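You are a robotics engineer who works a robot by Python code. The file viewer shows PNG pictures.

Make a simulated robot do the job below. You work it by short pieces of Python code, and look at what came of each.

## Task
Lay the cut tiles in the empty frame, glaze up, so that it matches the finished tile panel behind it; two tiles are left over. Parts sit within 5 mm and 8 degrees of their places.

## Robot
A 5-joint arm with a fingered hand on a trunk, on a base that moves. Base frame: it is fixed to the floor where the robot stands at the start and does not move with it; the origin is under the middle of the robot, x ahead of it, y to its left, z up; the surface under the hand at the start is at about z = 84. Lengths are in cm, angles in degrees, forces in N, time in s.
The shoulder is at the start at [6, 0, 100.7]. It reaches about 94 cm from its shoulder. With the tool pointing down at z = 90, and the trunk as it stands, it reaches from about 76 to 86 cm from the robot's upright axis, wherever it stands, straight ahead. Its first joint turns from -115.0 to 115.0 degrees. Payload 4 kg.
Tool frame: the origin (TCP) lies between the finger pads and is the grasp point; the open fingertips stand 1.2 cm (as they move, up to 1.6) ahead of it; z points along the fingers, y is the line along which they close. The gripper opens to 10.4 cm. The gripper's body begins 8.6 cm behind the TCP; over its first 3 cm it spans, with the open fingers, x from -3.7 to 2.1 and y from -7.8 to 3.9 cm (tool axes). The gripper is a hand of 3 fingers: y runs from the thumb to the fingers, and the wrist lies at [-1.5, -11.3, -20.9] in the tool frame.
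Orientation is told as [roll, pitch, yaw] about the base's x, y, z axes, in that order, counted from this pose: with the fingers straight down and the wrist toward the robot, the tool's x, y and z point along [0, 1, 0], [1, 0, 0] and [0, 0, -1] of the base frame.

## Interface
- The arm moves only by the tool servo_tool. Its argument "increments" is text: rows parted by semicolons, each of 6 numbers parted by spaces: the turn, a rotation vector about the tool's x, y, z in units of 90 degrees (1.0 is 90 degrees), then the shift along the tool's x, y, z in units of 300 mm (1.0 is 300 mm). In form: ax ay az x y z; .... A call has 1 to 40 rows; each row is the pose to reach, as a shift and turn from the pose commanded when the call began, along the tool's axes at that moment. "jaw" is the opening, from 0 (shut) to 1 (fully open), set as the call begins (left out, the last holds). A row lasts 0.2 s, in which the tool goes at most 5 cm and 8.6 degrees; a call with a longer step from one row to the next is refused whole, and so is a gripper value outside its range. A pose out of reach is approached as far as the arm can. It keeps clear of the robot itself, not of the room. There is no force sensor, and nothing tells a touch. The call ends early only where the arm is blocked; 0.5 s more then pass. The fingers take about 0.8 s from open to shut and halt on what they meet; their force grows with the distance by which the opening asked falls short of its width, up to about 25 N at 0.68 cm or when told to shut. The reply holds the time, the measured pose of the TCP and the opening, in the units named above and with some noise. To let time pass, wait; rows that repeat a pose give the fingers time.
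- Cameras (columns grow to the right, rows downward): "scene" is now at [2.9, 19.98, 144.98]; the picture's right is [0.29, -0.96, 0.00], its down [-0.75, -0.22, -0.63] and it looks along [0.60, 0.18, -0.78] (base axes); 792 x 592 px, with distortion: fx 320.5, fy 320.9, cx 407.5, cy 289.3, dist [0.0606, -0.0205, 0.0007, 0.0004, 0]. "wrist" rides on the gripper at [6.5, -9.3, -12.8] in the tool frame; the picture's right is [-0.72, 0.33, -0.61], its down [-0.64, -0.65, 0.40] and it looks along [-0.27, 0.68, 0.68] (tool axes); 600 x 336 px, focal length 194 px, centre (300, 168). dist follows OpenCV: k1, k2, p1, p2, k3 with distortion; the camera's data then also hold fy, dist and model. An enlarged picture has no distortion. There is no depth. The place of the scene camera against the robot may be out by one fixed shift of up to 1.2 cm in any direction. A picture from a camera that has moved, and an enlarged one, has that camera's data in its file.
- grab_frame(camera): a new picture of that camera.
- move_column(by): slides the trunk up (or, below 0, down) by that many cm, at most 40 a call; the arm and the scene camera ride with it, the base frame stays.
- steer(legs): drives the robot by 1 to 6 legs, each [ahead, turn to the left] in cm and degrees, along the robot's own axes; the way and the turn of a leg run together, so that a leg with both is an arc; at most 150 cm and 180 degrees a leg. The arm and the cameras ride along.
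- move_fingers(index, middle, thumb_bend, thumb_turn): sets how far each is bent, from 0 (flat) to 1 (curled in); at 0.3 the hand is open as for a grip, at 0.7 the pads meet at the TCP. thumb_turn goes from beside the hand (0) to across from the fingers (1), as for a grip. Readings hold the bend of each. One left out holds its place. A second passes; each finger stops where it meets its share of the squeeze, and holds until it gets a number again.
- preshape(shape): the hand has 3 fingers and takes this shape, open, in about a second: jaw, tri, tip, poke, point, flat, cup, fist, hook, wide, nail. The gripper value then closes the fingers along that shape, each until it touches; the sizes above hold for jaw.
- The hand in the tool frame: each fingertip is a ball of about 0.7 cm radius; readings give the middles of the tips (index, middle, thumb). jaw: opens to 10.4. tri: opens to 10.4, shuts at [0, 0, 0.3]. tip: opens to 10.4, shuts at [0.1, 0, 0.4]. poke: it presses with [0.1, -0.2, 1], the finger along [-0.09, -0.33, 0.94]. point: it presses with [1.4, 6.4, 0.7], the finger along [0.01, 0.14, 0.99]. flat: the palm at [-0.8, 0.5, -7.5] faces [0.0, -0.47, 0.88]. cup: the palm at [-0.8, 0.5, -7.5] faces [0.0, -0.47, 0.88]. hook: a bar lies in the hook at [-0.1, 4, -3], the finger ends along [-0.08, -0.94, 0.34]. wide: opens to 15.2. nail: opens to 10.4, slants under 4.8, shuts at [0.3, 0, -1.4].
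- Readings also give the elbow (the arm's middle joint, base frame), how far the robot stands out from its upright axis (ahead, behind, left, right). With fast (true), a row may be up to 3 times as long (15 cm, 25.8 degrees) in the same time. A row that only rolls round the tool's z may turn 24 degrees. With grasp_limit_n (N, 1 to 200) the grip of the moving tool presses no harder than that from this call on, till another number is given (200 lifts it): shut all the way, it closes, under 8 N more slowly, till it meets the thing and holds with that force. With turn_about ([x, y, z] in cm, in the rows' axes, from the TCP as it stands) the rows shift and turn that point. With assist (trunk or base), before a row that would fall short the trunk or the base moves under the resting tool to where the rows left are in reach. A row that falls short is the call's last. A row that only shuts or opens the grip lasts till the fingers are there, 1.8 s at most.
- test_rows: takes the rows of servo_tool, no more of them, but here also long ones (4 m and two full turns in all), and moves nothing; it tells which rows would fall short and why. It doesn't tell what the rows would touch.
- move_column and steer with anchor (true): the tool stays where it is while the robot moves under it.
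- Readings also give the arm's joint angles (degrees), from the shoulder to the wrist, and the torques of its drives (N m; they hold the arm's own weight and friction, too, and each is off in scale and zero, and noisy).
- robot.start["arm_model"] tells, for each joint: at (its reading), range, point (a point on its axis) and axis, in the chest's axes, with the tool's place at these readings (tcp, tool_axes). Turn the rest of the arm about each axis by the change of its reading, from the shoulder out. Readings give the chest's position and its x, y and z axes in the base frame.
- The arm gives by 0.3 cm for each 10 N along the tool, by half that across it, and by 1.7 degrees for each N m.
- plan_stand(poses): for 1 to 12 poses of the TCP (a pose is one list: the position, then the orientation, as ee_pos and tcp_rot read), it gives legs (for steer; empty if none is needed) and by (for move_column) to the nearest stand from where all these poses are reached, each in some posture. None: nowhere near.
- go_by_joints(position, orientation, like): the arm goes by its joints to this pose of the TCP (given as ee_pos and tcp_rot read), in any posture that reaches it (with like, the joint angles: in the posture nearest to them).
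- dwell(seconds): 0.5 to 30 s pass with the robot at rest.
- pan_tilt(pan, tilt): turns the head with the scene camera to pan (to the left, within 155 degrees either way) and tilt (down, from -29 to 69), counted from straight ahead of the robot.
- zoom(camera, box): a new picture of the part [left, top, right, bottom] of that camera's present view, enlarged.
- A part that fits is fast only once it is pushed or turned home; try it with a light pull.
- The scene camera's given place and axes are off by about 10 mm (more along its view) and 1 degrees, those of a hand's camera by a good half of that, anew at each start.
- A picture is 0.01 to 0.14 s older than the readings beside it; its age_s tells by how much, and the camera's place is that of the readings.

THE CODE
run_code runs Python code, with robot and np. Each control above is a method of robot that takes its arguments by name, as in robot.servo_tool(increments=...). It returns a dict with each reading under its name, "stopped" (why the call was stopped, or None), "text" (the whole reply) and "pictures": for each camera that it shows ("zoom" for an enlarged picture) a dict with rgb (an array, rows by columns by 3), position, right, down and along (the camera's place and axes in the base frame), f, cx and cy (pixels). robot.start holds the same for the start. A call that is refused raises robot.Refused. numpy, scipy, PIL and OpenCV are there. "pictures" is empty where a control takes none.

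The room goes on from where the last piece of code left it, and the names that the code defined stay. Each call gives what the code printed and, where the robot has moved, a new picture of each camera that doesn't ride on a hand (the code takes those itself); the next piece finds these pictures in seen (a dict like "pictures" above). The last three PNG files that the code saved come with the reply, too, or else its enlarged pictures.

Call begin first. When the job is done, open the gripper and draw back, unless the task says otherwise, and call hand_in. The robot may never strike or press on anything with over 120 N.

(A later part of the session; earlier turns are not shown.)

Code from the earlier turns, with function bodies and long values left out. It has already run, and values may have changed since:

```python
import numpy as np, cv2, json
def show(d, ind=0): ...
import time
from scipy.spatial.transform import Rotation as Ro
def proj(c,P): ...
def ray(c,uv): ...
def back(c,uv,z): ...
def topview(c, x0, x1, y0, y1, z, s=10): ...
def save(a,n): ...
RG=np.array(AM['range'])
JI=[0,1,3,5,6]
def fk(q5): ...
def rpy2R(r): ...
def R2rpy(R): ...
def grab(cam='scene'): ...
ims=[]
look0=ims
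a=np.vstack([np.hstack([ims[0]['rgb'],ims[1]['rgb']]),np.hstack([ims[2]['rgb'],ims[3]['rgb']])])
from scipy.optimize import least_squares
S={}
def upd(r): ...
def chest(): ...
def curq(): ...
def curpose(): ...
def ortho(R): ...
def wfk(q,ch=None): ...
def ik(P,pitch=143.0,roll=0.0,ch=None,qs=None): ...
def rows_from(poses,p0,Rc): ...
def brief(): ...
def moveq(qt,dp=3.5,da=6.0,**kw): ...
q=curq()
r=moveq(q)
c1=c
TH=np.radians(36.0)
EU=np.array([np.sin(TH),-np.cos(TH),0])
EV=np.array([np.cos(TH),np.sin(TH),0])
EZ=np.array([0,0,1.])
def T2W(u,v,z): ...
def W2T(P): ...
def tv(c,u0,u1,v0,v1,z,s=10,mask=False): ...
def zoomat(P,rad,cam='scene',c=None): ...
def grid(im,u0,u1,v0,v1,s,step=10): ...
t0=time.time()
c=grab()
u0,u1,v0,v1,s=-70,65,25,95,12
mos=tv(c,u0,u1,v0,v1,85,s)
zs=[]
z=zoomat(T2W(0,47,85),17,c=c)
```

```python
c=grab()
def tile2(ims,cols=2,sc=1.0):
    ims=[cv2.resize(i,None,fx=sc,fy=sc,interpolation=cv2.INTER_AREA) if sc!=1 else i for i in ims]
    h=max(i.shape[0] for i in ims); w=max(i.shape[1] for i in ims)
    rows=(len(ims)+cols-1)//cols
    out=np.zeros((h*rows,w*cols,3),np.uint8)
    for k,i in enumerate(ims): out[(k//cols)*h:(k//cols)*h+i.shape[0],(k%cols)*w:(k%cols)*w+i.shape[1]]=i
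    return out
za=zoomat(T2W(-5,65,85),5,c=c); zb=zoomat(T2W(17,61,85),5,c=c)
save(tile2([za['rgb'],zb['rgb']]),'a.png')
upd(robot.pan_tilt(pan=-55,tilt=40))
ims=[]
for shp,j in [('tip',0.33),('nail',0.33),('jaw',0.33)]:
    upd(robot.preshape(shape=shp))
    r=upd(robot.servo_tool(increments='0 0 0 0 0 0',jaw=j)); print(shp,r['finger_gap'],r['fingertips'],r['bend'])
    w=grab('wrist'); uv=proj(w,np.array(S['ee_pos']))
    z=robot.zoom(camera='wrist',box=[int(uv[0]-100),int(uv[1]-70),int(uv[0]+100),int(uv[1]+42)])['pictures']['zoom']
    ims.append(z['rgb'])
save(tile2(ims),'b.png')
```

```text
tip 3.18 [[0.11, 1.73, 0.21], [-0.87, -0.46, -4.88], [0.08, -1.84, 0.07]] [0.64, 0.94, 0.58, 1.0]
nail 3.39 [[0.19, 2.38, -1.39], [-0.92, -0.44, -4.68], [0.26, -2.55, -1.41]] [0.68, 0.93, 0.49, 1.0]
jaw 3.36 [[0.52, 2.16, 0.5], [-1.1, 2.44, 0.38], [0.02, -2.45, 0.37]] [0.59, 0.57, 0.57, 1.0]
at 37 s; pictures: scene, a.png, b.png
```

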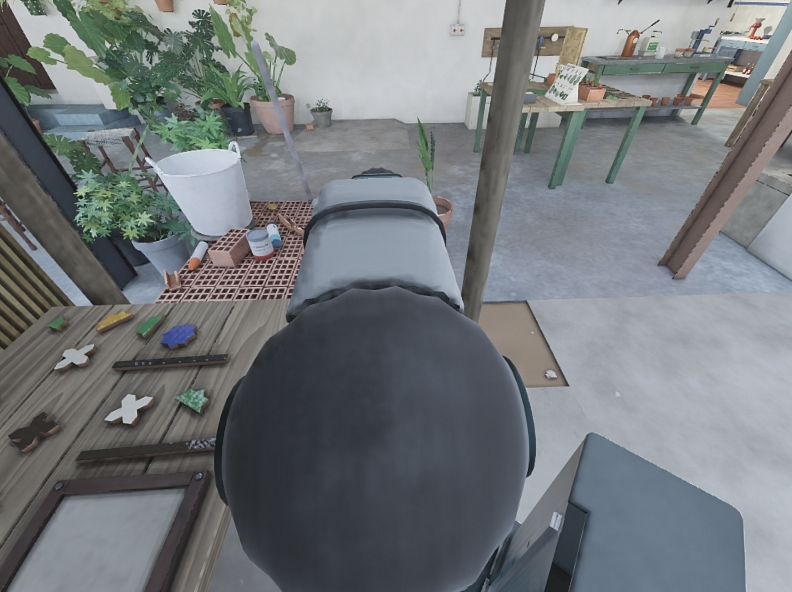

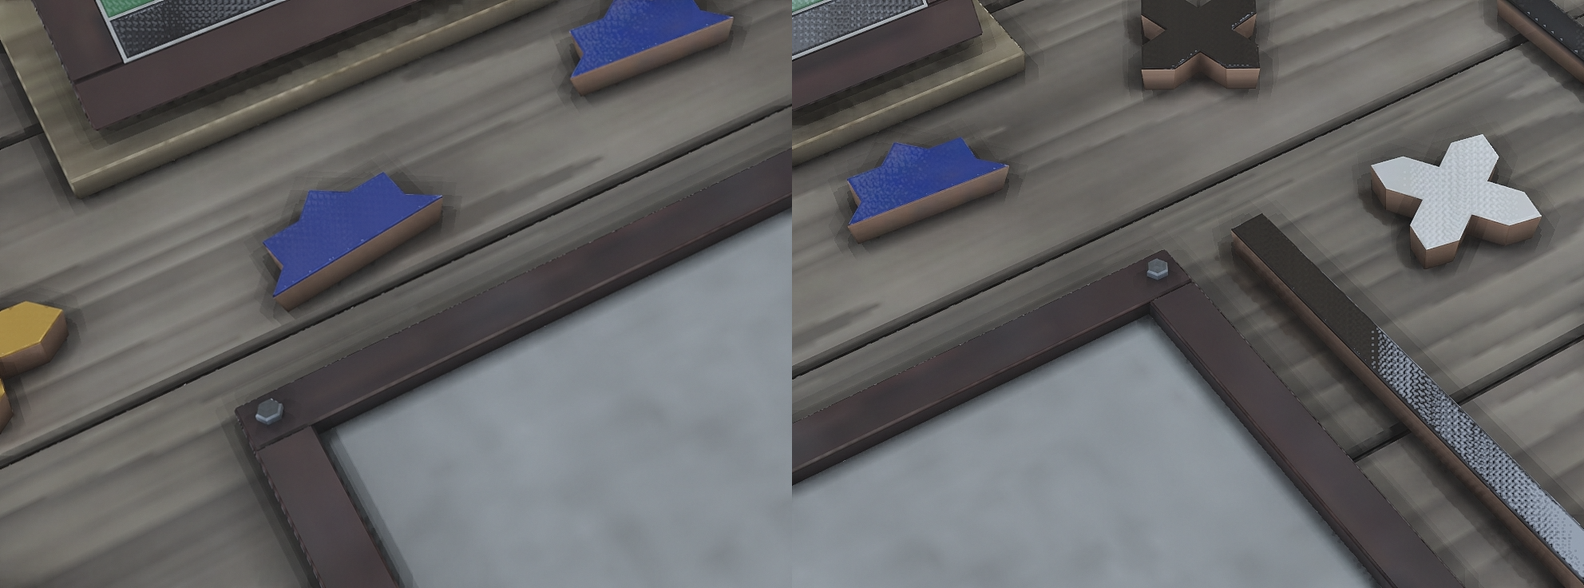

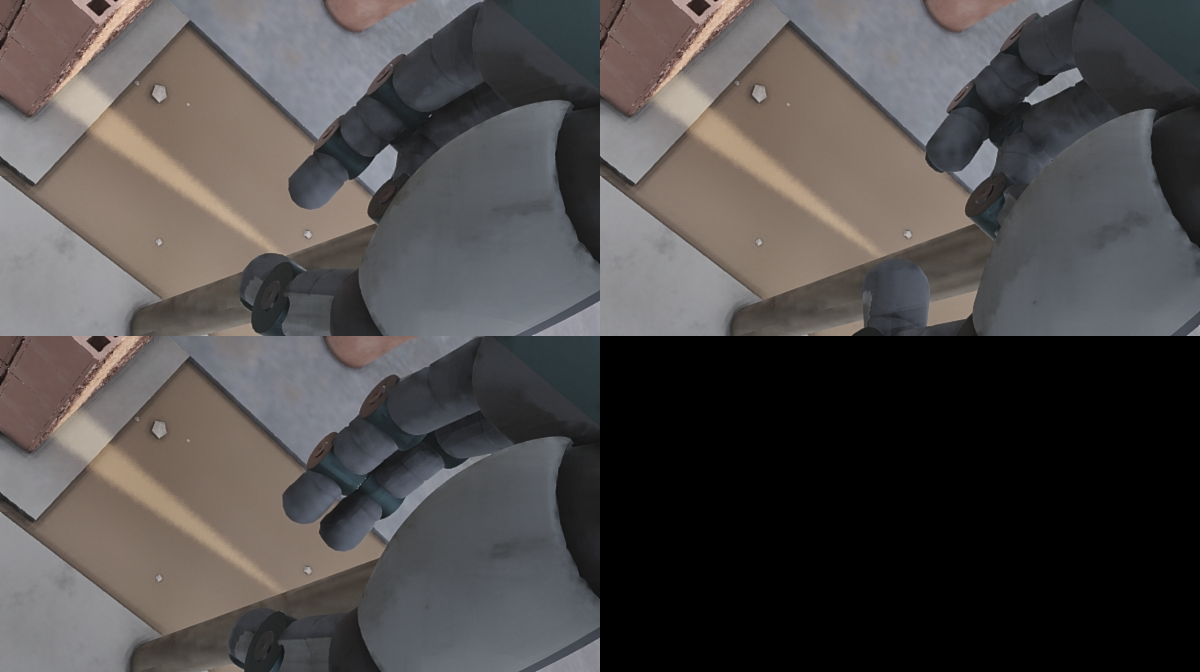

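```python
def offs(P,d):
    P=np.asarray(P,float); e=np.roll(P,-1,0)-P; e/=np.linalg.norm(e,axis=1)[:,None]
    n=np.stack([-e[:,1],e[:,0]],1); n0=np.roll(n,1,0)   # inward normals, CCW
    return P+d*(n+n0)/(1+np.sum(n*n0,1))[:,None]
def pol(r,a): return [r*np.cos(np.radians(a)),r*np.sin(np.radians(a))]
G=dict(p=8.3,d=0.1,sw=2.0,ztop=85.2,th=1.4)
def shape(kind,g=None,d=None):
    g=G if g is None else g; p=g['p']; d=g['d'] if d is None else d
    R=p/2; r=R*0.765367
    rr=lambda k: pol(R if k%2==0 else r,k*22.5)
    if kind=='star': P=[rr(k) for k in range(16)]
    if kind=='half': P=[rr(k) for k in range(-4,5)]
    if kind=='quar': P=[[0,0]]+[rr(k) for k in range(-2,3)]
    if kind=='cross':
        a=p*0.146447;b=p*0.353553; P=[]
        for k in range(4):
            c_,s_=np.cos(k*np.pi/2),np.sin(k*np.pi/2)
            for x,y in [(b,-a),(R,0),(b,a),(a,a)]: P.append([c_*x-s_*y,s_*x+c_*y])
    if kind=='strip': P=[[-1.5*p,-g['sw']/2],[1.5*p,-g['sw']/2],[1.5*p,g['sw']/2],[-1.5*p,g['sw']/2]]
    return offs(P,d)
def rot2(a): a=np.radians(a); return np.array([[np.cos(a),-np.sin(a)],[np.sin(a),np.cos(a)]])
def place2(P,ps): return np.asarray(P)@rot2(ps[2]).T+np.array(ps[:2])
TL={'wc1':('cross',[-49.2,72.1,60]),'wc2':('cross',[-34.6,76,45]),'wc3':('cross',[30.5,60.3,33]),'wc4':('cross',[44.3,81.5,60]),
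'kc1':('cross',[-42,54,45]),'kc2':('cross',[26.4,76,12]),'yc':('cross',[-20.7,71.1,0]),
'bs1':('star',[-25,57.3,-8]),'bs2':('star',[50.5,60.9,0]),'gs':('star',[31.3,93.2,0]),
'yh1':('half',[-23.4,47.8,-86]),'yh2':('half',[55.8,80,47]),'gh1':('half',[54,69,82]),'gh2':('half',[30.8,49,-30]),
'bh1':('half',[-5.4,68.1,102]),'bh2':('half',[9.9,72.3,89]),
'yq1':('quar',[-20.2,82.4,-126]),'yq2':('quar',[-37.1,61.8,127]),'gq1':('quar',[-33.4,46.2,50]),'gq2':('quar',[54.8,93,55]),
'st1':('strip',[22,51.2,93.3]),'st2':('strip',[42.3,58.4,92.5])}
TL={k:dict(kind=v[0],ps=np.array(v[1],float)) for k,v in TL.items()}
def lab(c):
    if '_lab' not in c: c['_lab']=cv2.GaussianBlur(cv2.cvtColor(c['rgb'].astype(np.float32)/255,cv2.COLOR_RGB2Lab),(0,0),0.7)
    return c['_lab']
def samp(c,Pw):
    uv=proj(c,Pw).astype(np.float32); sh=uv.shape[:-1]; uv=uv.reshape(sh[0],-1,2)
    h,w=c['rgb'].shape[:2]
    v=cv2.remap(lab(c),uv[...,0],uv[...,1],cv2.INTER_LINEAR).reshape(sh+(3,))
    ok=((uv[...,0]>2)&(uv[...,0]<w-3)&(uv[...,1]>2)&(uv[...,1]<h-3)).reshape(sh)
    return v,ok
def segs(P,seglen=0.9,margin=0.15,closed=True):
    out=[]
    for i in range(len(P) if closed else len(P)-1):
        L=np.linalg.norm(P[(i+1)%len(P)]-P[i]); n=max(1,int(round((L-2*margin)/seglen)))
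        if L>15: n=n//2
        for k in range(n): out.append((i,(margin+(L-2*margin)*k/n)/L,(margin+(L-2*margin)*(k+1)/n)/L))
    return out
WL=np.array([1,1.6,1.6])
def profiles(c,P,z,sg,rng,st=0.02):
    A=P[[s[0] for s in sg]]; B=P[[(s[0]+1)%len(P) for s in sg]]
    t=np.array([np.linspace(s[1],s[2],12) for s in sg])
    e=(B-A)/np.linalg.norm(B-A,axis=1)[:,None]; n=np.stack([e[:,1],-e[:,0]],1)
    o=np.arange(-rng-3*st,rng+3.01*st,st)
    base=A[:,None]+t[...,None]*(B-A)[:,None]
    Q=base[:,:,None]+o[None,None,:,None]*n[:,None,None]
    zz=z(Q) if callable(z) else z
    v,ok=samp(c,T2W(Q[...,0],Q[...,1],zz))
    pr=v.mean(1); g=np.linalg.norm((pr[:,4:]-pr[:,:-4])*WL,axis=-1)
    g[~ok.all((1,2))]=0
    return base.mean(1),n,o[2:-2],g
def edges(c,P,z,rng=0.25,sg=None,thr=3.0,sig=None):
    sg=segs(P) if sg is None else sg
    m,n,o,g=profiles(c,P,z,sg,rng)
    sig=rng if sig is None else sig
    out=[]
    for k in range(len(sg)):
        gk=g[k]; pk=[j for j in range(1,len(o)-1) if gk[j]>=gk[j-1] and gk[j]>gk[j+1] and gk[j]>thr]
        if not pk: continue
        j=max(pk,key=lambda j: gk[j]*np.exp(-0.5*(o[j]/sig)**2))
        dd=o[j]+0.5*(gk[j-1]-gk[j+1])/(gk[j-1]-2*gk[j]+gk[j+1])*(o[1]-o[0])
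        out.append((sg[k][0],*(m[k]+dd*n[k]),gk[j]))
    return np.array(out).reshape(-1,4)
def eres(P,idx,Q):
    idx=idx.astype(int); A=P[idx]; e=P[(idx+1)%len(P)]-A; e/=np.linalg.norm(e,axis=1)[:,None]
    return (Q[:,0]-A[:,0])*e[:,1]-(Q[:,1]-A[:,1])*e[:,0]
def coarse(c,Ploc,ps,z,dr=0.8,da=8,s=25):
    rad=np.abs(Ploc).max()*1.2+dr+0.8
    us=ps[0]+np.arange(-rad,rad,1/s); vs=ps[1]+np.arange(-rad,rad,1/s); U,V=np.meshgrid(us,vs)
    v,ok=samp(c,T2W(U,V,z)); v=cv2.GaussianBlur(v*WL.astype(np.float32),(0,0),1.2)
    gx=cv2.Sobel(v,cv2.CV_32F,1,0,ksize=3)/8*ok[...,None]; gy=cv2.Sobel(v,cv2.CV_32F,0,1,ksize=3)/8*ok[...,None]
    best=(-1,None); k=int(dr*s)
    for a in np.arange(-da,da+.01,1.5 if rad<8 else 0.4):
        P=place2(Ploc,[ps[0],ps[1],ps[2]+a]); sc=np.zeros((2*k+1,2*k+1))
        for i in range(len(P)):
            A,B=P[i],P[(i+1)%len(P)]; L=np.linalg.norm(B-A); e=(B-A)/L
            gn=np.minimum(np.linalg.norm(gx*e[1]-gy*e[0],axis=-1),4.0)-0.5*np.minimum(np.linalg.norm(gx*e[0]+gy*e[1],axis=-1),4.0)
            for t in np.arange(0.1,L,0.2 if L<15 else 1.0):
                Q=A+e*t; ix=int(round((Q[0]-us[0])*s)); iy=int(round((Q[1]-vs[0])*s))
                sc+=gn[iy-k:iy+k+1,ix-k:ix+k+1]
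        j=np.unravel_index(sc.argmax(),sc.shape)
        if sc[j]>best[0]: best=(sc[j],np.array([ps[0]+(j[1]-k)/s,ps[1]+(j[0]-k)/s,ps[2]+a]))
    return best[1]
def fit(c,kind,ps,z,dr=0.8,da=8,Ploc=None):
    Ploc=shape(kind) if Ploc is None else Ploc
    ps=np.array(ps,float)
    if dr>0: ps=coarse(c,Ploc,ps,z,dr,da)
    for rng in (0.22,0.14):
        E=edges(c,place2(Ploc,ps),z,rng)
        if len(E)<4: return ps,E,9
        s=least_squares(lambda x: np.r_[eres(place2(Ploc,x),E[:,0],E[:,1:3]),1e-3*(x-ps)],ps,loss='cauchy',f_scale=0.03); ps=s.x
    return ps,E,np.median(np.abs(s.fun[:-3]))
def overlay(c,items,ce,rad,z,s=40,pts=None):
    u0,u1,v0,v1=ce[0]-rad,ce[0]+rad,ce[1]-rad,ce[1]+rad
    im=tv(c,u0,u1,v0,v1,z,s).copy()
    f=lambda P: np.stack([(P[:,0]-u0)*s-.5,(v1-P[:,1])*s-.5],1)
    for it in items:
        P,col=it if isinstance(it,tuple) else (it,(255,0,0))
        cv2.polylines(im,[np.round(f(P)*16).astype(np.int32)],True,col,1,cv2.LINE_AA,4)
    if pts is not None:
        for q in f(pts): cv2.circle(im,(int(round(q[0])),int(round(q[1]))),1,(0,255,255),-1)
    return im
def bestview(cs,P,rad=4.5):
    b=None
    for c in cs:
        uv=proj(c,P+rad*np.array([[1,0,0],[-1,0,0],[0,1,0],[0,-1,0]])); h,w=c['rgb'].shape[:2]
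        m=min(uv.min(),(w-uv[:,0]).min(),(h-uv[:,1]).min())
        if b is None or m>b[0]: b=(m,c)
    return b[1]
ims=[]; t0=time.time()
for k,t in TL.items():
    c=bestview(zs,T2W(*t['ps'][:2],85))
    ps,E,e=fit(c,t['kind'],t['ps'],85,da=12 if t['kind']!='strip' else 2)
    t['ps']=ps
    P=place2(shape(t['kind']),ps)
    print(k,np.round(ps,2),len(E),round(e,3),'mean out',np.round(np.median(eres(P,E[:,0],E[:,1:3])),3))
    ims.append(overlay(c,[P],P.mean(0),5,85,25,E[:,1:3]))
save(tile2(ims,6),'a.png'); print(time.time()-t0)
```

```text
wc1 [-49.53  72.35  59.21] 23 0.021 mean out 0.021
wc2 [-34.74  76.17  39.59] 24 0.021 mean out 0.021
wc3 [30.51 60.28 34.02] 24 0.053 mean out 0.053
wc4 [44.66 81.44 62.33] 18 0.014 mean out 0.013
kc1 [-42.12  53.9   41.88] 20 0.03 mean out 0.03
kc2 [26.45 75.83 14.79] 16 0.013 mean out 0.011
yc [-20.69  71.12  -1.06] 24 0.034 mean out 0.034
bs1 [-25.1   57.37 -10.45] 32 0.036 mean out 0.036
bs2 [50.66 60.93 -1.97] 28 0.041 mean out -0.0
gs [ 31.67  93.34 -14.92] 19 0.006 mean out 0.002
yh1 [-23.43  47.78 -85.34] 22 0.023 mean out 0.023
yh2 [55.54 79.49 50.35] 15 0.02 mean out 0.015
gh1 [54.22 68.9  84.01] 19 0.042 mean out 0.042
gh2 [ 30.84  49.08 -28.98] 22 0.033 mean out 0.033
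bh1 [ -5.39  67.96 101.13] 22 0.062 mean out 0.062
bh2 [ 9.95 72.27 88.97] 22 0.044 mean out 0.044
yq1 [ -20.16   82.42 -125.3 ] 13 0.01 mean out 0.01
yq2 [-37.33  61.75 125.03] 14 0.013 mean out 0.013
gq1 [-33.4   46.14  52.28] 14 0.018 mean out 0.018
gq2 [54.3  92.74 41.02] 6 0.006 mean out 0.006
st1 [22.09 51.18 93.54] 30 0.013 mean out -0.005
st2 [42.37 58.46 92.97] 23 0.019 mean out 0.019
37.356667280197144
at 37 s; pictures: a.png
```

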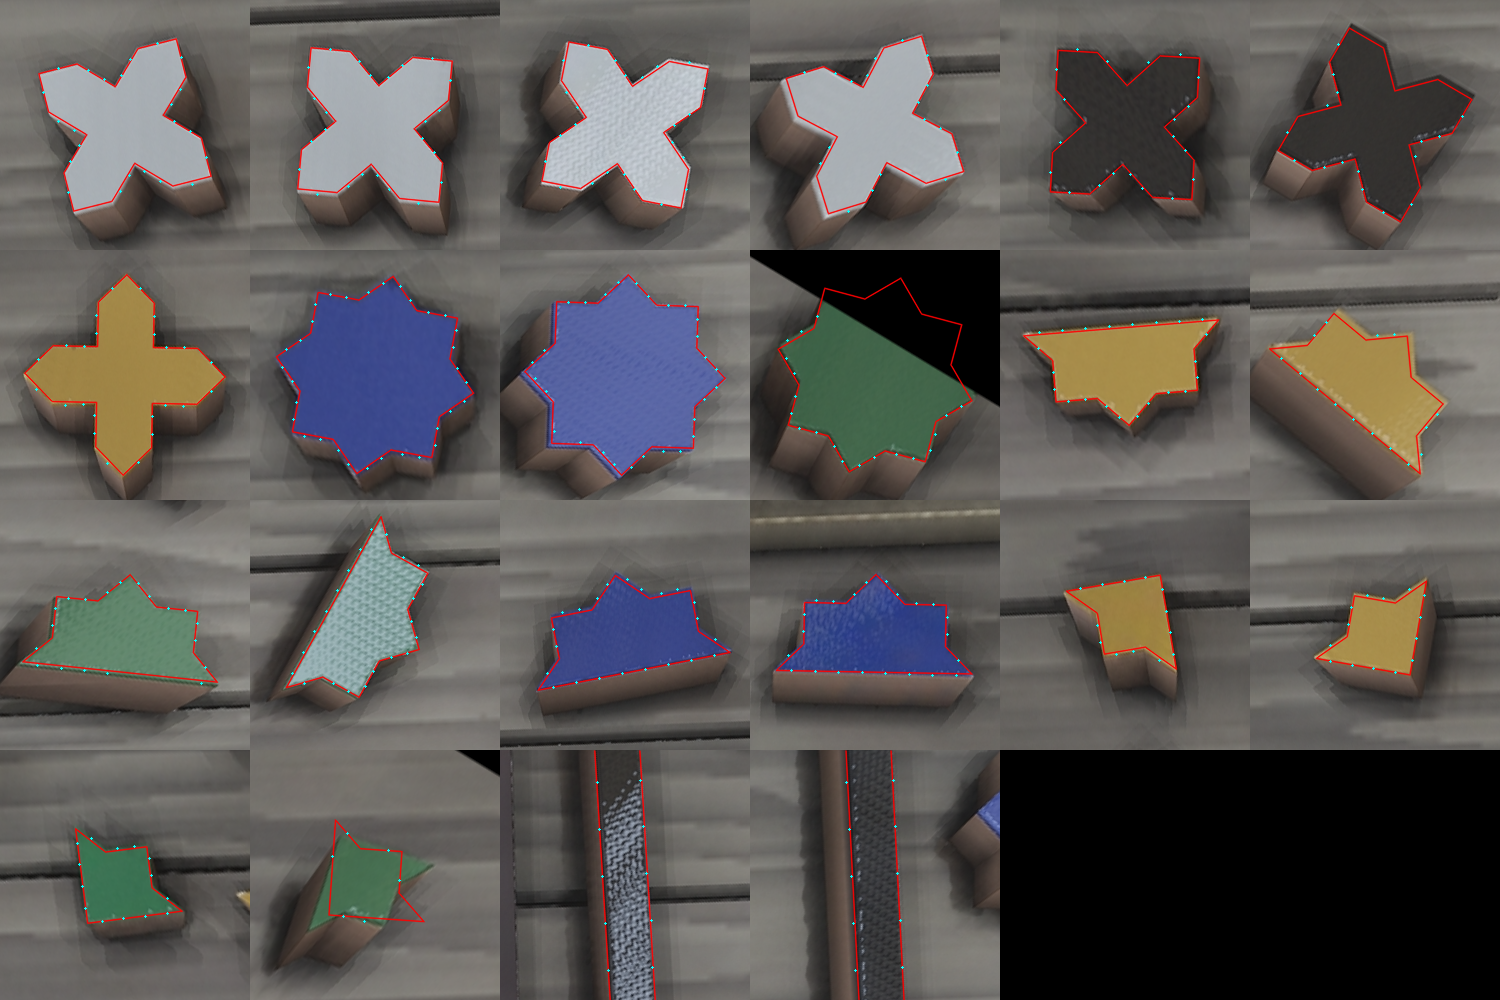

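```python
TL['gq2']['ps']=np.array([54.6,96.2,-58.])
cs=seen['scene']
print('right leg',W2T(back(c1,[[510,412]],0)).round(0),'pallet',W2T(back(c1,[[597,387],[545,350]],0)).round(0))
print('pole',W2T(back(robot.start['pictures']['scene'],[[700,565]],0)).round(0),'left legs',W2T(back(robot.start['pictures']['scene'],[[295,520],[240,548]],0)).round(0))
print('pot',W2T(back(cs,[[438,228]],0)).round(0),'beam',W2T(back(cs,[[672,272]],0)).round(0))
c=look0[3]; print('barrow',W2T(back(c,[[140,345],[280,265]],0)).round(0),'pole2',W2T(back(c,[[427,220]],0)).round(0),'leg',W2T(back(c,[[515,262]],0)).round(0))
c=look0[2]; print('base edge',W2T(back(c,[[355,590],[372,535],[400,506],[440,497],[490,508]],15)).round(0))
def tag(c,cam):
    c['cam']=cam; c['cR']=chest()[1]; c['base']=list(S['robot x, y, heading']); c['ee']=curpose(); c['t']=S['time']; return c
VIEWS=[]
def calviews(groups):
    c=grab()
    for u,v,rad in groups:
        uv=proj(c,T2W(u,v,85))
        if 40<uv[0]<750 and 40<uv[1]<550:
            VIEWS.append(tag(zoomat(T2W(u,v,85),rad,c=c),'scene'))
GR=[(-33,62,21),(3,56,21),(40,70,21)]
for pan,tilt in [(15,45),(45,62),(-10,35),(55,30),(0,66)]:
    upd(robot.pan_tilt(pan=pan,tilt=tilt)); calviews(GR)
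upd(robot.move_column(by=25)); brief()
for pan,tilt in [(20,55)]:
    upd(robot.pan_tilt(pan=pan,tilt=tilt)); calviews(GR)
print(len(VIEWS))
```

```text
right leg [[56. 39.  0.]] pallet [[100.  27.   0.]
 [ 94.  53.   0.]]
pole [[ 77. -19.   0.]] left legs [[-49.  37.   0.]
 [-68.  36.   0.]]
pot [[255. -28.   0.]] beam [[ 184. -193.    0.]]
barrow [[ -77. -148.    0.]
 [-145. -109.    0.]] pole2 [[-211.  -29.    0.]] leg [[-183.   34.    0.]]
base edge [[-26.  -9.  15.]
 [-30.   3.  15.]
 [-26.  14.  15.]
 [-17.  24.  15.]
 [ -2.  30.  15.]]
t 48.7 ee [34.62, -31.7, 131.17] [0.0, 0.0, -50.0] gap 3.36 q [ 50.  -12.2 119.8  35.4   0. ] base [-0.02, -0.12, 0.0] chz 125.42 stop None
16
at 50 s; pictures: scene, 087_zoom.png, 088_zoom.png, 089_zoom.png
```

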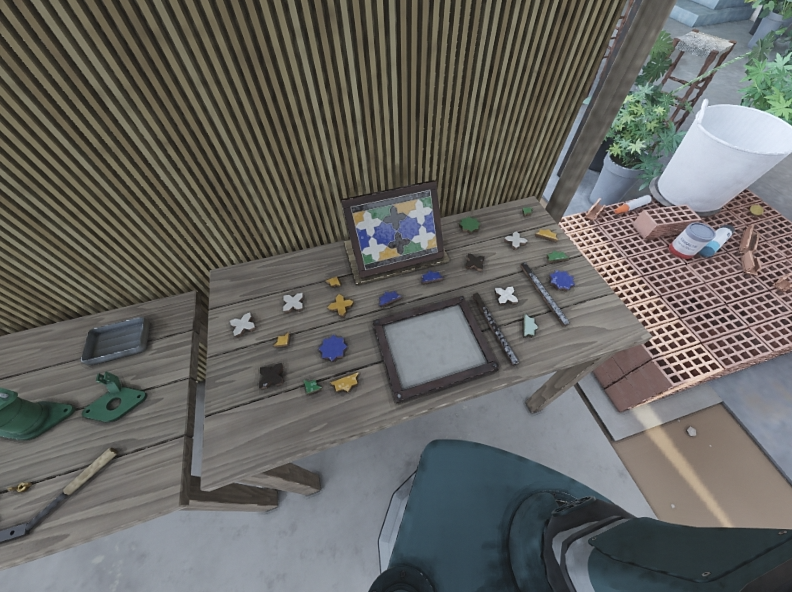

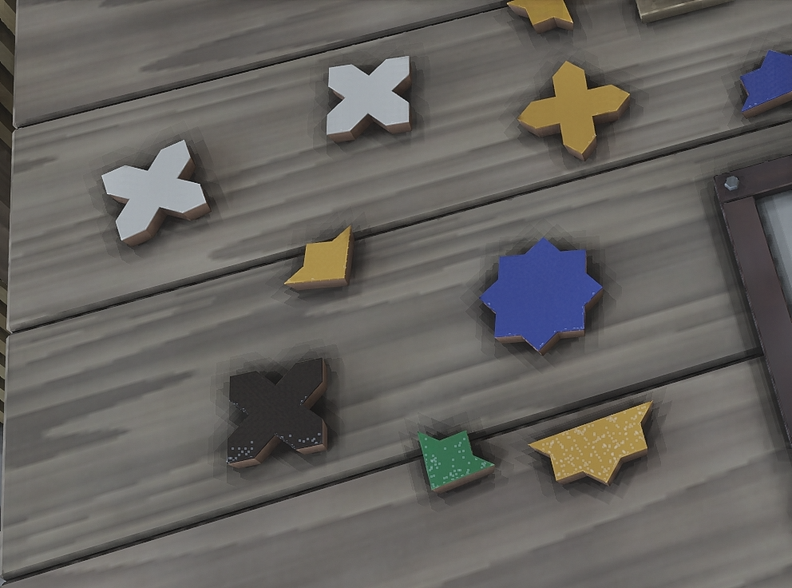

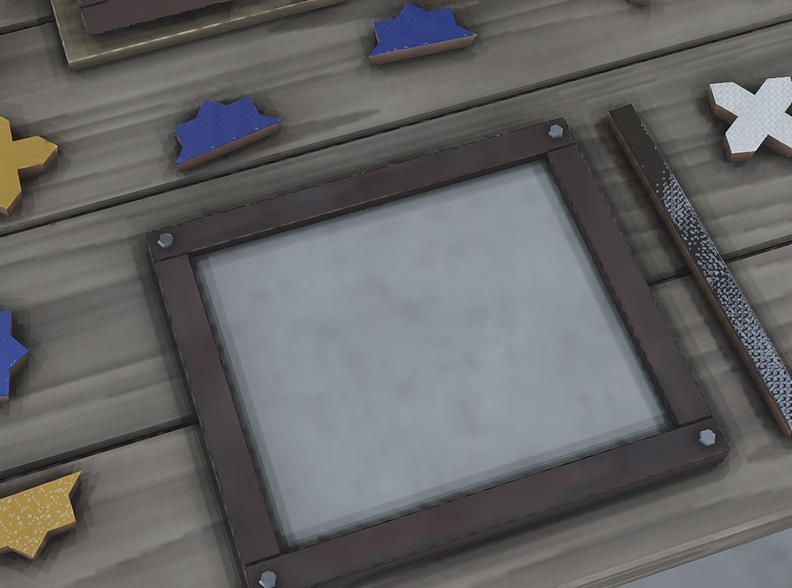

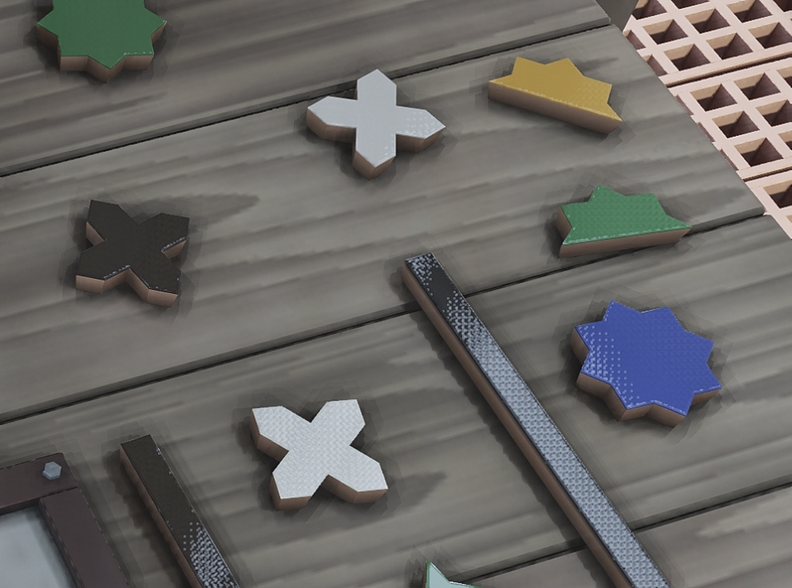

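```python
upd(robot.preshape(shape='tip'))
def goP(P,pitch=143,roll=0,**kw):
    q,ok=ik(P,pitch,roll)
    if not ok: raise Exception('no ik %s'%np.round(q,1))
    return moveq(q,**kw)
def wview():
    upd(robot.dwell(seconds=0.5))
    w=tag(grab('wrist'),'wrist'); VIEWS.append(w); return w
goP(T2W(0,48,112)); brief()
ws=[]
for (u,v,z,pi,ro) in [(0,50,99,143,0),(15,50,100,143,-25),(40,48,100,143,0),(35,45,102,128,20),(-15,50,98,143,0),(-22,48,100,143,-30),(-18,48,100,160,0),(-15,48,102,143,35),(-30,55,96,130,0)]:
    goP(T2W(u,v,z),pi,ro); w=wview(); ws.append(w['rgb'])
    print(np.round(W2T(S['ee_pos'])-[u,v,z],2), np.round(np.array(S['ee_pos'])-wfk(curq())[0],2), S['tcp_rot'], np.round(curq(),1))
save(tile2(ws,3,0.8),'a.png')
```

```text
t 55.6 ee [38.88, 28.24, 111.93] [0.0, -0.2, 38.7] gap 9.88 q [-38.7   6.1 136.5   0.2   0. ] base [-0.02, -0.12, 0.0] chz 125.42 stop None
[-0.18 -0.06  0.09] [-0.21  0.07  0.05] [-0.1, 0.2, 38.7] [-3.860e+01  3.020e+01  1.331e+02 -2.020e+01 -1.000e-01]
[-0.09 -0.02  0.07] [0.06 0.09 0.1 ] [-14.8, 2.8, 41.8] [-22.   29.3 130.8 -16.9 -25.1]
[-0.06 -0.05 -0.09] [-0.  0.  0.] [0.2, -0.1, -6.0] [  5.7  38.5 111.5  -7.1   0.3]
[-0.05 -0.   -0.02] [-0.05  0.07 -0.05] [15.7, -13.0, -21.0] [  5.   32.5 132.6 -37.2  19.6]
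[-0.01  0.09  0.1 ] [-0.02  0.03 -0.01] [0.2, 0.0, 56.4] [-56.5  34.5 126.2 -17.7   0.2]
[-0.06  0.04  0.06] [0.02 0.01 0.01] [-17.6, 3.7, 90.6] [-67.2  32.4 123.8 -13.3 -29.9]
[0.   0.08 0.06] [ 0.04  0.08 -0.12] [-0.1, 16.9, 60.9] [-60.7  33.2 115.3  11.3  -0.2]
[-0.08  0.17 -0.32] [ 0.08  0.12 -0.21] [20.1, 5.3, 28.0] [-55.3  27.  132.8 -16.5  35. ]
[-0.01 -0.02  0.  ] [ 0.06  0.02 -0.01] [0.1, -13.1, 68.1] [-68.4  48.1 109.9 -28.1   0.2]
at 78 s; pictures: scene, a.png
```

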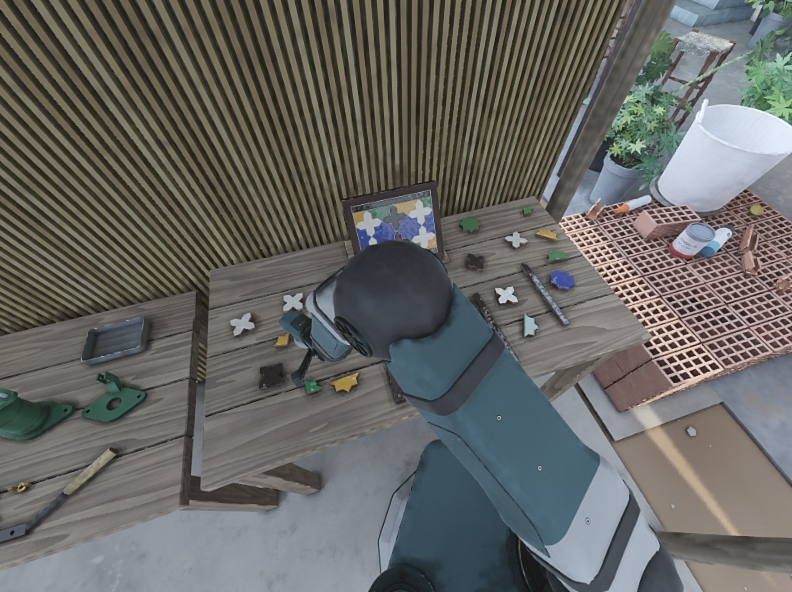

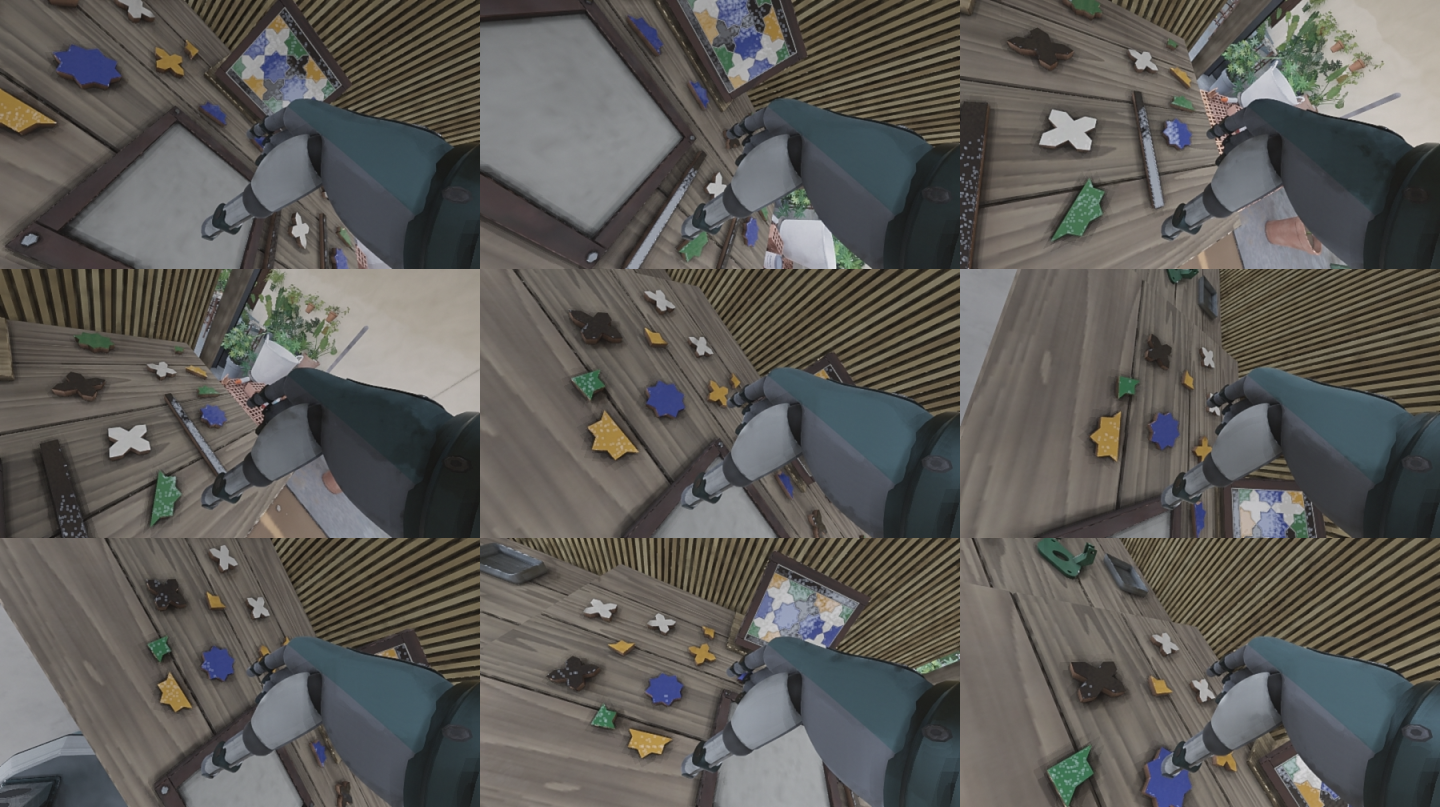

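```python
def coarse(c,Ploc,ps,z,dr=0.8,da=8,s=16,ret=False):
    rad=np.linalg.norm(Ploc,axis=1).max()+dr+0.6
    us=ps[0]+np.arange(-rad,rad,1/s); vs=ps[1]+np.arange(-rad,rad,1/s); U,V=np.meshgrid(us,vs)
    Q=np.stack([U,V],-1)
    v,ok=samp(c,T2W(U,V,z(Q) if callable(z) else z)); v=cv2.GaussianBlur(v*WL.astype(np.float32),(0,0),0.9)
    gx=cv2.Sobel(v,cv2.CV_32F,1,0,ksize=3)/8*ok[...,None]; gy=cv2.Sobel(v,cv2.CV_32F,0,1,ksize=3)/8*ok[...,None]
    xx=(gx*gx).sum(-1); yy=(gy*gy).sum(-1); xy=(gx*gy).sum(-1)
    best=(-1e9,None); k=int(dr*s)
    st=2.0 if rad<9 else 0.4
    for a in np.arange(-np.floor(da/st)*st,da+.01,st):
        P=place2(Ploc,[ps[0],ps[1],ps[2]+a]); sc=np.zeros((2*k+1,2*k+1),np.float32); cache={}; cnt=0
        for i in range(len(P)):
            A,B=P[i],P[(i+1)%len(P)]; L=np.linalg.norm(B-A); e=(B-A)/L
            key=int(round(np.degrees(np.arctan2(e[1],e[0]))))%180
            if key not in cache:
                gn=np.sqrt(np.maximum(xx*e[1]**2+yy*e[0]**2-2*xy*e[0]*e[1],0)); gt=np.sqrt(np.maximum(xx+yy-gn*gn,0))
                cache[key]=(np.minimum(gn,6)-0.5*np.minimum(gt,6)).astype(np.float32)
            gn=cache[key]
            for t in np.arange(0.15,L,0.3 if L<15 else 1.0):
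                Q=A+e*t; ix=int(round((Q[0]-us[0])*s)); iy=int(round((Q[1]-vs[0])*s))
                sc+=gn[iy-k:iy+k+1,ix-k:ix+k+1]; cnt+=1
        j=np.unravel_index(sc.argmax(),sc.shape)
        if sc[j]/cnt>best[0]: best=(sc[j]/cnt,np.array([ps[0]+(j[1]-k)/s,ps[1]+(j[0]-k)/s,ps[2]+a]))
    return best if ret else best[1]
CAL={'scene':np.zeros(10),'wrist':np.zeros(10)}
def cor(c,x=None,loc=None):
    x=CAL[c['cam']] if x is None else x
    R=ortho(np.array([c['right'],c['down'],c['along']]).T)
    p=np.array(c['position'])+R@x[3:6]+c['cR']@x[6:9]
    R=R@Ro.from_rotvec(np.radians(x[:3])).as_matrix()
    loc=c.get('loc') if loc is None else loc
    if loc is not None: p=loc[0]@p+loc[1]; R=loc[0]@R
    o={k:v for k,v in c.items()}; o.update(position=p,right=R[:,0],down=R[:,1],along=R[:,2],f=c['f']*(1+x[9]/100),fy=c.get('fy',c['f'])*(1+x[9]/100))
    return o
HM=np.array([(245,300),(300,215),(303,160),(345,120),(400,117),(600,185),(600,336),(245,336)],np.float32)
def visible(c,P,z,m=6):
    Pw=T2W(P[:,0],P[:,1],z)
    if ((Pw-c['position'])@np.array(c['along'])).min()<3: return False
    uv=proj(c,Pw); h,w=c['rgb'].shape[:2]
    if uv.min()<m or uv[:,0].max()>w-m or uv[:,1].max()>h-m: return False
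    if c['cam']=='wrist':
        if np.linalg.norm(Pw.mean(0)-c['position'])>45: return False
        if any(cv2.pointPolygonTest(HM,(float(a),float(b)),False)>=0 for a,b in uv): return False
    return True
def collect(views,dr=1.6,da=4):
    obs=[]
    for vi,c0 in enumerate(views):
        lab(c0); c=cor(c0)
        for k,t in TL.items():
            if t['kind']=='strip': continue
            P=place2(shape(t['kind']),t['ps'])
            if not visible(c,P,G['ztop'],15): continue
            ps,E,e=fit(c,t['kind'],t['ps'],G['ztop'],dr=dr,da=da)
            if e<0.07 and len(E)>0.6*len(segs(P)):
                obs.append(dict(v=vi,k=k,idx=E[:,0],uv=proj(c,T2W(E[:,1],E[:,2],G['ztop'])),ps=ps))
    return obs
t0=time.time(); OBS=collect(VIEWS); print(len(OBS),time.time()-t0)
for vi in range(len(VIEWS)):
    print(vi,VIEWS[vi]['cam'],[(o['k'],*np.round(o['ps'][:2]-TL[o['k']]['ps'][:2],1).tolist()) for o in OBS if o['v']==vi])
save(np.zeros((8,8,3),np.uint8),'a.png')
```

```text
110 9.022740840911865
0 scene [('wc1', 0.2, -0.4), ('wc2', 0.1, -0.5), ('kc1', 0.2, -0.3), ('yc', 0.1, -0.5), ('bs1', 0.1, -0.4), ('yh1', 0.1, -0.3), ('yq2', 0.1, -0.3), ('gq1', 0.1, -0.3)]
1 scene [('bh1', 0.1, -0.3)]
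2 scene [('wc3', -0.1, -0.4), ('wc4', -0.2, -0.6), ('kc2', -0.1, -0.5), ('bs2', -0.4, -0.6), ('yh2', -0.3, -0.6), ('gh1', -0.3, -0.5)]
3 scene [('wc1', 0.3, -0.0), ('wc2', 0.4, 0.1), ('kc1', 0.4, -0.1), ('yc', 0.5, -0.1), ('bs1', 0.5, -0.1), ('yh1', 0.6, -0.2), ('yq1', 0.5, 0.1), ('yq2', 0.4, -0.0), ('gq1', 0.5, -0.2)]
4 scene [('bh1', 0.6, 0.1), ('bh2', 0.6, -0.1)]
5 scene [('wc3', 0.7, -0.3), ('wc4', 0.7, -0.2), ('kc2', 0.7, -0.2), ('yh2', 0.6, -0.2)]
6 scene [('bh1', -0.2, -0.3)]
7 scene [('wc3', -0.6, -0.2), ('wc4', -0.8, -0.5), ('kc2', -0.5, -0.4), ('bs2', -0.8, -0.2), ('yh2', -0.7, -0.3), ('gh1', -0.8, -0.3)]
8 scene [('wc1', 0.8, -1.1), ('wc2', 0.8, -1.2), ('kc1', 0.8, -1.0), ('yc', 0.7, -1.4), ('bs1', 0.7, -1.3), ('yh1', 0.7, -1.1), ('yq1', 0.7, -1.4), ('yq2', 0.8, -1.1), ('gq1', 0.8, -1.1)]
9 scene [('wc2', 0.8, -1.3), ('kc2', 0.1, -1.6), ('yc', 0.7, -1.4), ('bs1', 0.7, -1.2), ('gs', 0.1, -1.9), ('yh1', 0.7, -1.1), ('bh1', 0.6, -1.3), ('bh2', 0.3, -1.6), ('yq1', 0.8, -1.5)]
10 scene [('wc1', 0.1, 0.4), ('wc2', 0.1, 0.4), ('kc1', 0.1, 0.3), ('yc', 0.1, 0.4), ('bs1', 0.1, 0.3), ('yh1', 0.2, 0.4), ('yq2', 0.1, 0.4), ('gq1', 0.1, 0.4)]
11 scene [('bh1', 0.2, 0.5)]
12 scene [('wc3', 0.4, 0.6), ('wc4', 0.3, 0.5), ('kc2', 0.3, 0.6), ('bs2', 0.5, 0.7), ('yh2', 0.5, 0.8), ('gh1', 0.4, 0.6)]
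13 scene [('wc1', 0.6, -0.4), ('wc2', 0.5, -0.5), ('kc1', 0.5, -0.3), ('yc', 0.3, -0.5), ('bs1', 0.4, -0.4), ('yh1', 0.4, -0.2), ('yq2', 0.5, -0.3), ('gq1', 0.5, -0.2)]
14 scene [('bh1', 0.3, -0.4)]
15 scene [('wc3', -0.1, -0.4), ('wc4', -0.4, -0.8), ('kc2', -0.1, -0.5), ('bs2', -0.6, -0.6), ('yh2', -0.4, -0.6), ('gh1', -0.5, -0.7)]
16 wrist [('yc', 0.6, -1.9), ('bs1', 0.8, -1.9)]
17 wrist [('bh1', 0.2, -1.8)]
18 wrist [('wc3', -0.9, -2.0), ('gh2', -1.0, -1.6)]
19 wrist [('wc3', -1.0, -1.8), ('bs2', -1.7, -1.8), ('gh2', -1.1, -1.4)]
20 wrist [('bs1', 1.1, -1.8), ('yh1', 1.1, -1.5), ('yq2', 1.4, -1.6), ('gq1', 1.2, -1.5)]
21 wrist [('bs1', 1.2, -1.9), ('yh1', 1.2, -1.5), ('yq2', 1.5, -1.7), ('gq1', 1.3, -1.5)]
22 wrist [('bs1', 1.1, -1.9), ('yh1', 1.1, -1.5), ('yq2', 1.4, -1.6), ('gq1', 1.2, -1.6)]
23 wrist [('bs1', 0.9, -1.9), ('yh1', 0.9, -1.5), ('yq2', 1.3, -1.6), ('gq1', 1.0, -1.6)]
24 wrist [('gq1', 1.4, -1.6)]
at 78 s; pictures: a.png
```

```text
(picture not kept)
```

```python
def ba(views,obs,verbose=True,fixf=False):
    keys=sorted({o['k'] for o in obs}); nk=len(keys); nv=len(views)
    x0=np.r_[CAL['scene'],CAL['wrist'],G['p'],G['d'],G['ztop'],np.concatenate([TL[k]['ps'] for k in keys]),np.zeros(6*nv)]
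    byv={}
    for o in obs: byv.setdefault(o['v'],[]).append(o)
    for o in obs:
        c=views[o['v']]; R=np.array([c['right'],c['down'],c['along']]); o['n']=ray(c,o['uv'])@np.linalg.inv(R)
    def f(x):
        g=dict(G); g['p'],g['d'],g['ztop']=x[20:23]; sh={k:shape(k,g) for k in ('star','cross','half','quar')}
        Ps={k:place2(sh[TL[k]['kind']],x[23+3*i:26+3*i]) for i,k in enumerate(keys)}
        xv=x[23+3*nk:].reshape(-1,6); out=[]
        for vi,os_ in byv.items():
            c0=views[vi]; xc=(x[:10] if c0['cam']=='scene' else x[10:20]).copy(); xc[:6]+=xv[vi]
            c=cor(c0,xc); R=np.array([c['right'],c['down'],c['along']])
            for o in os_:
                n=o['n']*[1/(1+xc[9]/100),1/(1+xc[9]/100),1]; d=n@R; Q=W2T(c['position']+d*((g['ztop']-c['position'][2])/d[:,2])[:,None])
                out.append(eres(Ps[o['k']],o['idx'],Q)/0.05)
        e=np.concatenate(out); e=np.sign(e)*np.sqrt(np.log1p(e*e))
        pv=np.array([[.03,.03,.03,.02,.02,.02] if c['cam']=='scene' else [.12,.12,.12,.06,.06,.06] for c in views])
        fs=0.001 if fixf else 0.5
        return np.r_[e,x[:10]/[1,1,1,1,1,1,.7,.7,.7,fs],x[10:20]/[.6,.6,.6,.6,.6,.6,.001,.001,.001,fs],(xv/pv).ravel()]
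    from scipy.sparse import lil_matrix
    nr=len(f(x0)); Sp=lil_matrix((nr,len(x0)),dtype=int); r=0
    for vi,os_ in byv.items():
        for o in os_:
            n=len(o['idx']); i=keys.index(o['k']); Sp[r:r+n,:23]=1; Sp[r:r+n,23+3*i:26+3*i]=1; Sp[r:r+n,23+3*nk+6*vi:29+3*nk+6*vi]=1; r+=n
    for j in range(20): Sp[r+j,j]=1
    for j in range(6*nv): Sp[r+20+j,23+3*nk+j]=1
    from scipy.optimize._numdiff import approx_derivative, group_columns
    grp=group_columns(Sp.tocsr())
    s=least_squares(f,x0,jac=lambda x: approx_derivative(f,x,method='2-point',abs_step=1e-5,sparsity=(Sp.tocsr(),grp)).toarray(),max_nfev=30,x_scale='jac')
    x=s.x; sd=np.sqrt(np.diag(np.linalg.inv(s.jac.T@s.jac)))
    CAL['scene']=x[:10].copy(); CAL['wrist']=x[10:20].copy(); G['p'],G['d'],G['ztop']=x[20:23]
    for i,k in enumerate(keys): TL[k]['ps']=x[23+3*i:26+3*i].copy()
    print('scene',x[:10].round(2),'\n  sd',sd[:10].round(2)); print('wrist',x[10:20].round(2),'\n  sd',sd[10:20].round(2)); print('p,d,z',x[20:23].round(3),sd[20:23].round(3),'cost',s.cost,len(s.fun))
    xv=x[23+3*nk:].reshape(-1,6)
    if verbose: print('view rms scene',np.sqrt((xv[[c['cam']=='scene' for c in views]]**2).mean(0)).round(3),'wrist',np.sqrt((xv[[c['cam']=='wrist' for c in views]]**2).mean(0)).round(3))
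    return xv
t0=time.time(); xv=ba(VIEWS,OBS); print(time.time()-t0)
for k in ['gq2','st1','st2']: TL[k]['ps'][:2]+=TL['wc4' if k=='gq2' else 'wc3']['ps'][:2]-([44.66,81.44] if k=='gq2' else [30.51,60.28])
OBS=collect(VIEWS,dr=0.4,da=2); print(len(OBS)); xv=ba(VIEWS,OBS); print(time.time()-t0)
for k,t in TL.items(): print(k,t['ps'].round(2))
save(np.zeros((8,8,3),np.uint8),'a.png')
```

```text
scene [-0.43 -0.22 -0.1   0.72 -0.32  1.43 -0.49 -0.05 -0.18 -0.03] 
  sd [0.03 0.03 0.03 0.04 0.05 0.07 0.07 0.06 0.14 0.08]
wrist [-0.29 -0.19 -0.24  0.18 -0.68  0.86  0.    0.    0.   -0.07] 
  sd [0.09 0.1  0.08 0.09 0.08 0.14 0.   0.   0.   0.26]
p,d,z [8.1140e+00 4.3000e-02 8.4812e+01] [0.018 0.003 0.155] cost 225.31270212868642 2485
view rms scene [0.03  0.019 0.017 0.004 0.008 0.012] wrist [0.126 0.125 0.084 0.061 0.068 0.034]
22.48114585876465
112
scene [-0.57 -0.26 -0.09  0.79 -0.49  1.22 -0.5  -0.37 -0.59  0.02] 
  sd [0.03 0.03 0.03 0.04 0.05 0.07 0.07 0.06 0.13 0.08]
wrist [-0.22  0.04 -0.38  0.04 -0.27  0.1   0.    0.    0.    0.24] 
  sd [0.08 0.08 0.06 0.08 0.08 0.13 0.   0.   0.   0.24]
p,d,z [7.9920e+00 3.9000e-02 8.5407e+01] [0.017 0.003 0.147] cost 171.01223280074748 2680
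view rms scene [0.006 0.006 0.006 0.002 0.002 0.003] wrist [0.051 0.042 0.043 0.017 0.028 0.026]
41.31351947784424
wc1 [-47.8   70.    59.31]
wc2 [-33.43  73.66  39.62]
wc3 [29.65 58.32 35.32]
wc4 [42.88 78.43 62.77]
kc1 [-40.59  52.24  41.68]
kc2 [25.66 73.3  14.91]
yc [-19.81  68.76  -0.95]
bs1 [-24.02  55.5  -10.58]
bs2 [48.81 58.84 -1.58]
gs [ 30.54  90.   -14.77]
yh1 [-22.36  46.32 -85.34]
yh2 [53.4  76.65 49.79]
gh1 [52.14 66.44 83.48]
gh2 [ 29.97  47.55 -28.54]
bh1 [ -4.96  65.8  101.03]
bh2 [ 9.78 69.84 88.1 ]
yq1 [ -19.36   79.62 -124.77]
yq2 [-35.93  59.87 125.28]
gq1 [-32.04  44.73  52.11]
gq2 [ 53.51  94.5  -58.  ]
st1 [21.65 50.17 93.54]
st2 [41.93 57.46 92.97]
at 78 s; pictures: a.png
```

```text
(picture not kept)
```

```python
OBS=collect(VIEWS,dr=0.3,da=2); xv=ba(VIEWS,OBS,fixf=True)
OBS=collect(VIEWS,dr=0.3,da=2); xv=ba(VIEWS,OBS,fixf=True)
goP(T2W(42,25,108)); upd(robot.move_column(by=-20)); upd(robot.pan_tilt(pan=25,tilt=55)); brief()
def sgrab(): return cor(tag(grab(),'scene'))
def szoom(u,v,rad,z=85.4,c=None):
    c=sgrab() if c is None else c
    z0=tag(zoomat(T2W(u,v,z),rad,c=c),'scene'); lab(z0); return z0
c=sgrab()
FZ=[szoom(u,v,7,c=c) for u,v in [(-8,57),(13,58),(-8,41),(14,42)]]
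ims=[grid(tv(cor(z),u-5,u+5,v-5,v+5,85.4,60),u-5,u+5,v-5,v+5,60,1) for z,(u,v) in zip(FZ,[(-8,57),(13,58),(-8,41),(14,42)])]
save(tile2(ims),'a.png'); print(W2T(c['position']))
```

```text
scene [-0.57 -0.25 -0.09  0.78 -0.5   1.23 -0.52 -0.35 -0.59  0.  ] 
  sd [0.03 0.03 0.03 0.04 0.04 0.05 0.07 0.06 0.13 0.  ]
wrist [-0.26  0.07 -0.39  0.02 -0.31  0.14  0.    0.    0.    0.  ] 
  sd [0.08 0.09 0.07 0.09 0.08 0.12 0.   0.   0.   0.  ]
p,d,z [7.9940e+00 3.9000e-02 8.5397e+01] [0.018 0.003 0.148] cost 128.83193261607977 2167
view rms scene [0.006 0.006 0.005 0.002 0.002 0.002] wrist [0.052 0.036 0.043 0.017 0.027 0.024]
scene [-0.57 -0.25 -0.09  0.78 -0.49  1.24 -0.51 -0.35 -0.59  0.  ] 
  sd [0.03 0.03 0.03 0.04 0.04 0.05 0.07 0.06 0.13 0.  ]
wrist [-0.23  0.05 -0.4   0.03 -0.31  0.15  0.    0.    0.    0.  ] 
  sd [0.07 0.08 0.06 0.08 0.07 0.12 0.   0.   0.   0.  ]
p,d,z [7.9930e+00 3.8000e-02 8.5398e+01] [0.018 0.003 0.147] cost 134.7514598544641 2193
view rms scene [0.006 0.006 0.006 0.002 0.002 0.002] wrist [0.049 0.039 0.046 0.017 0.027 0.021]
t 89.3 ee [45.15, -19.25, 88.07] [-0.2, -0.2, -28.2] gap 9.88 q [ 2.820e+01  1.340e+01  1.371e+02 -7.700e+00 -1.000e-01] base [-0.02, -0.12, 0.0] chz 105.71 stop None
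[-14.86878606  14.24767292 148.15649503]
at 89 s; pictures: scene, a.png
```

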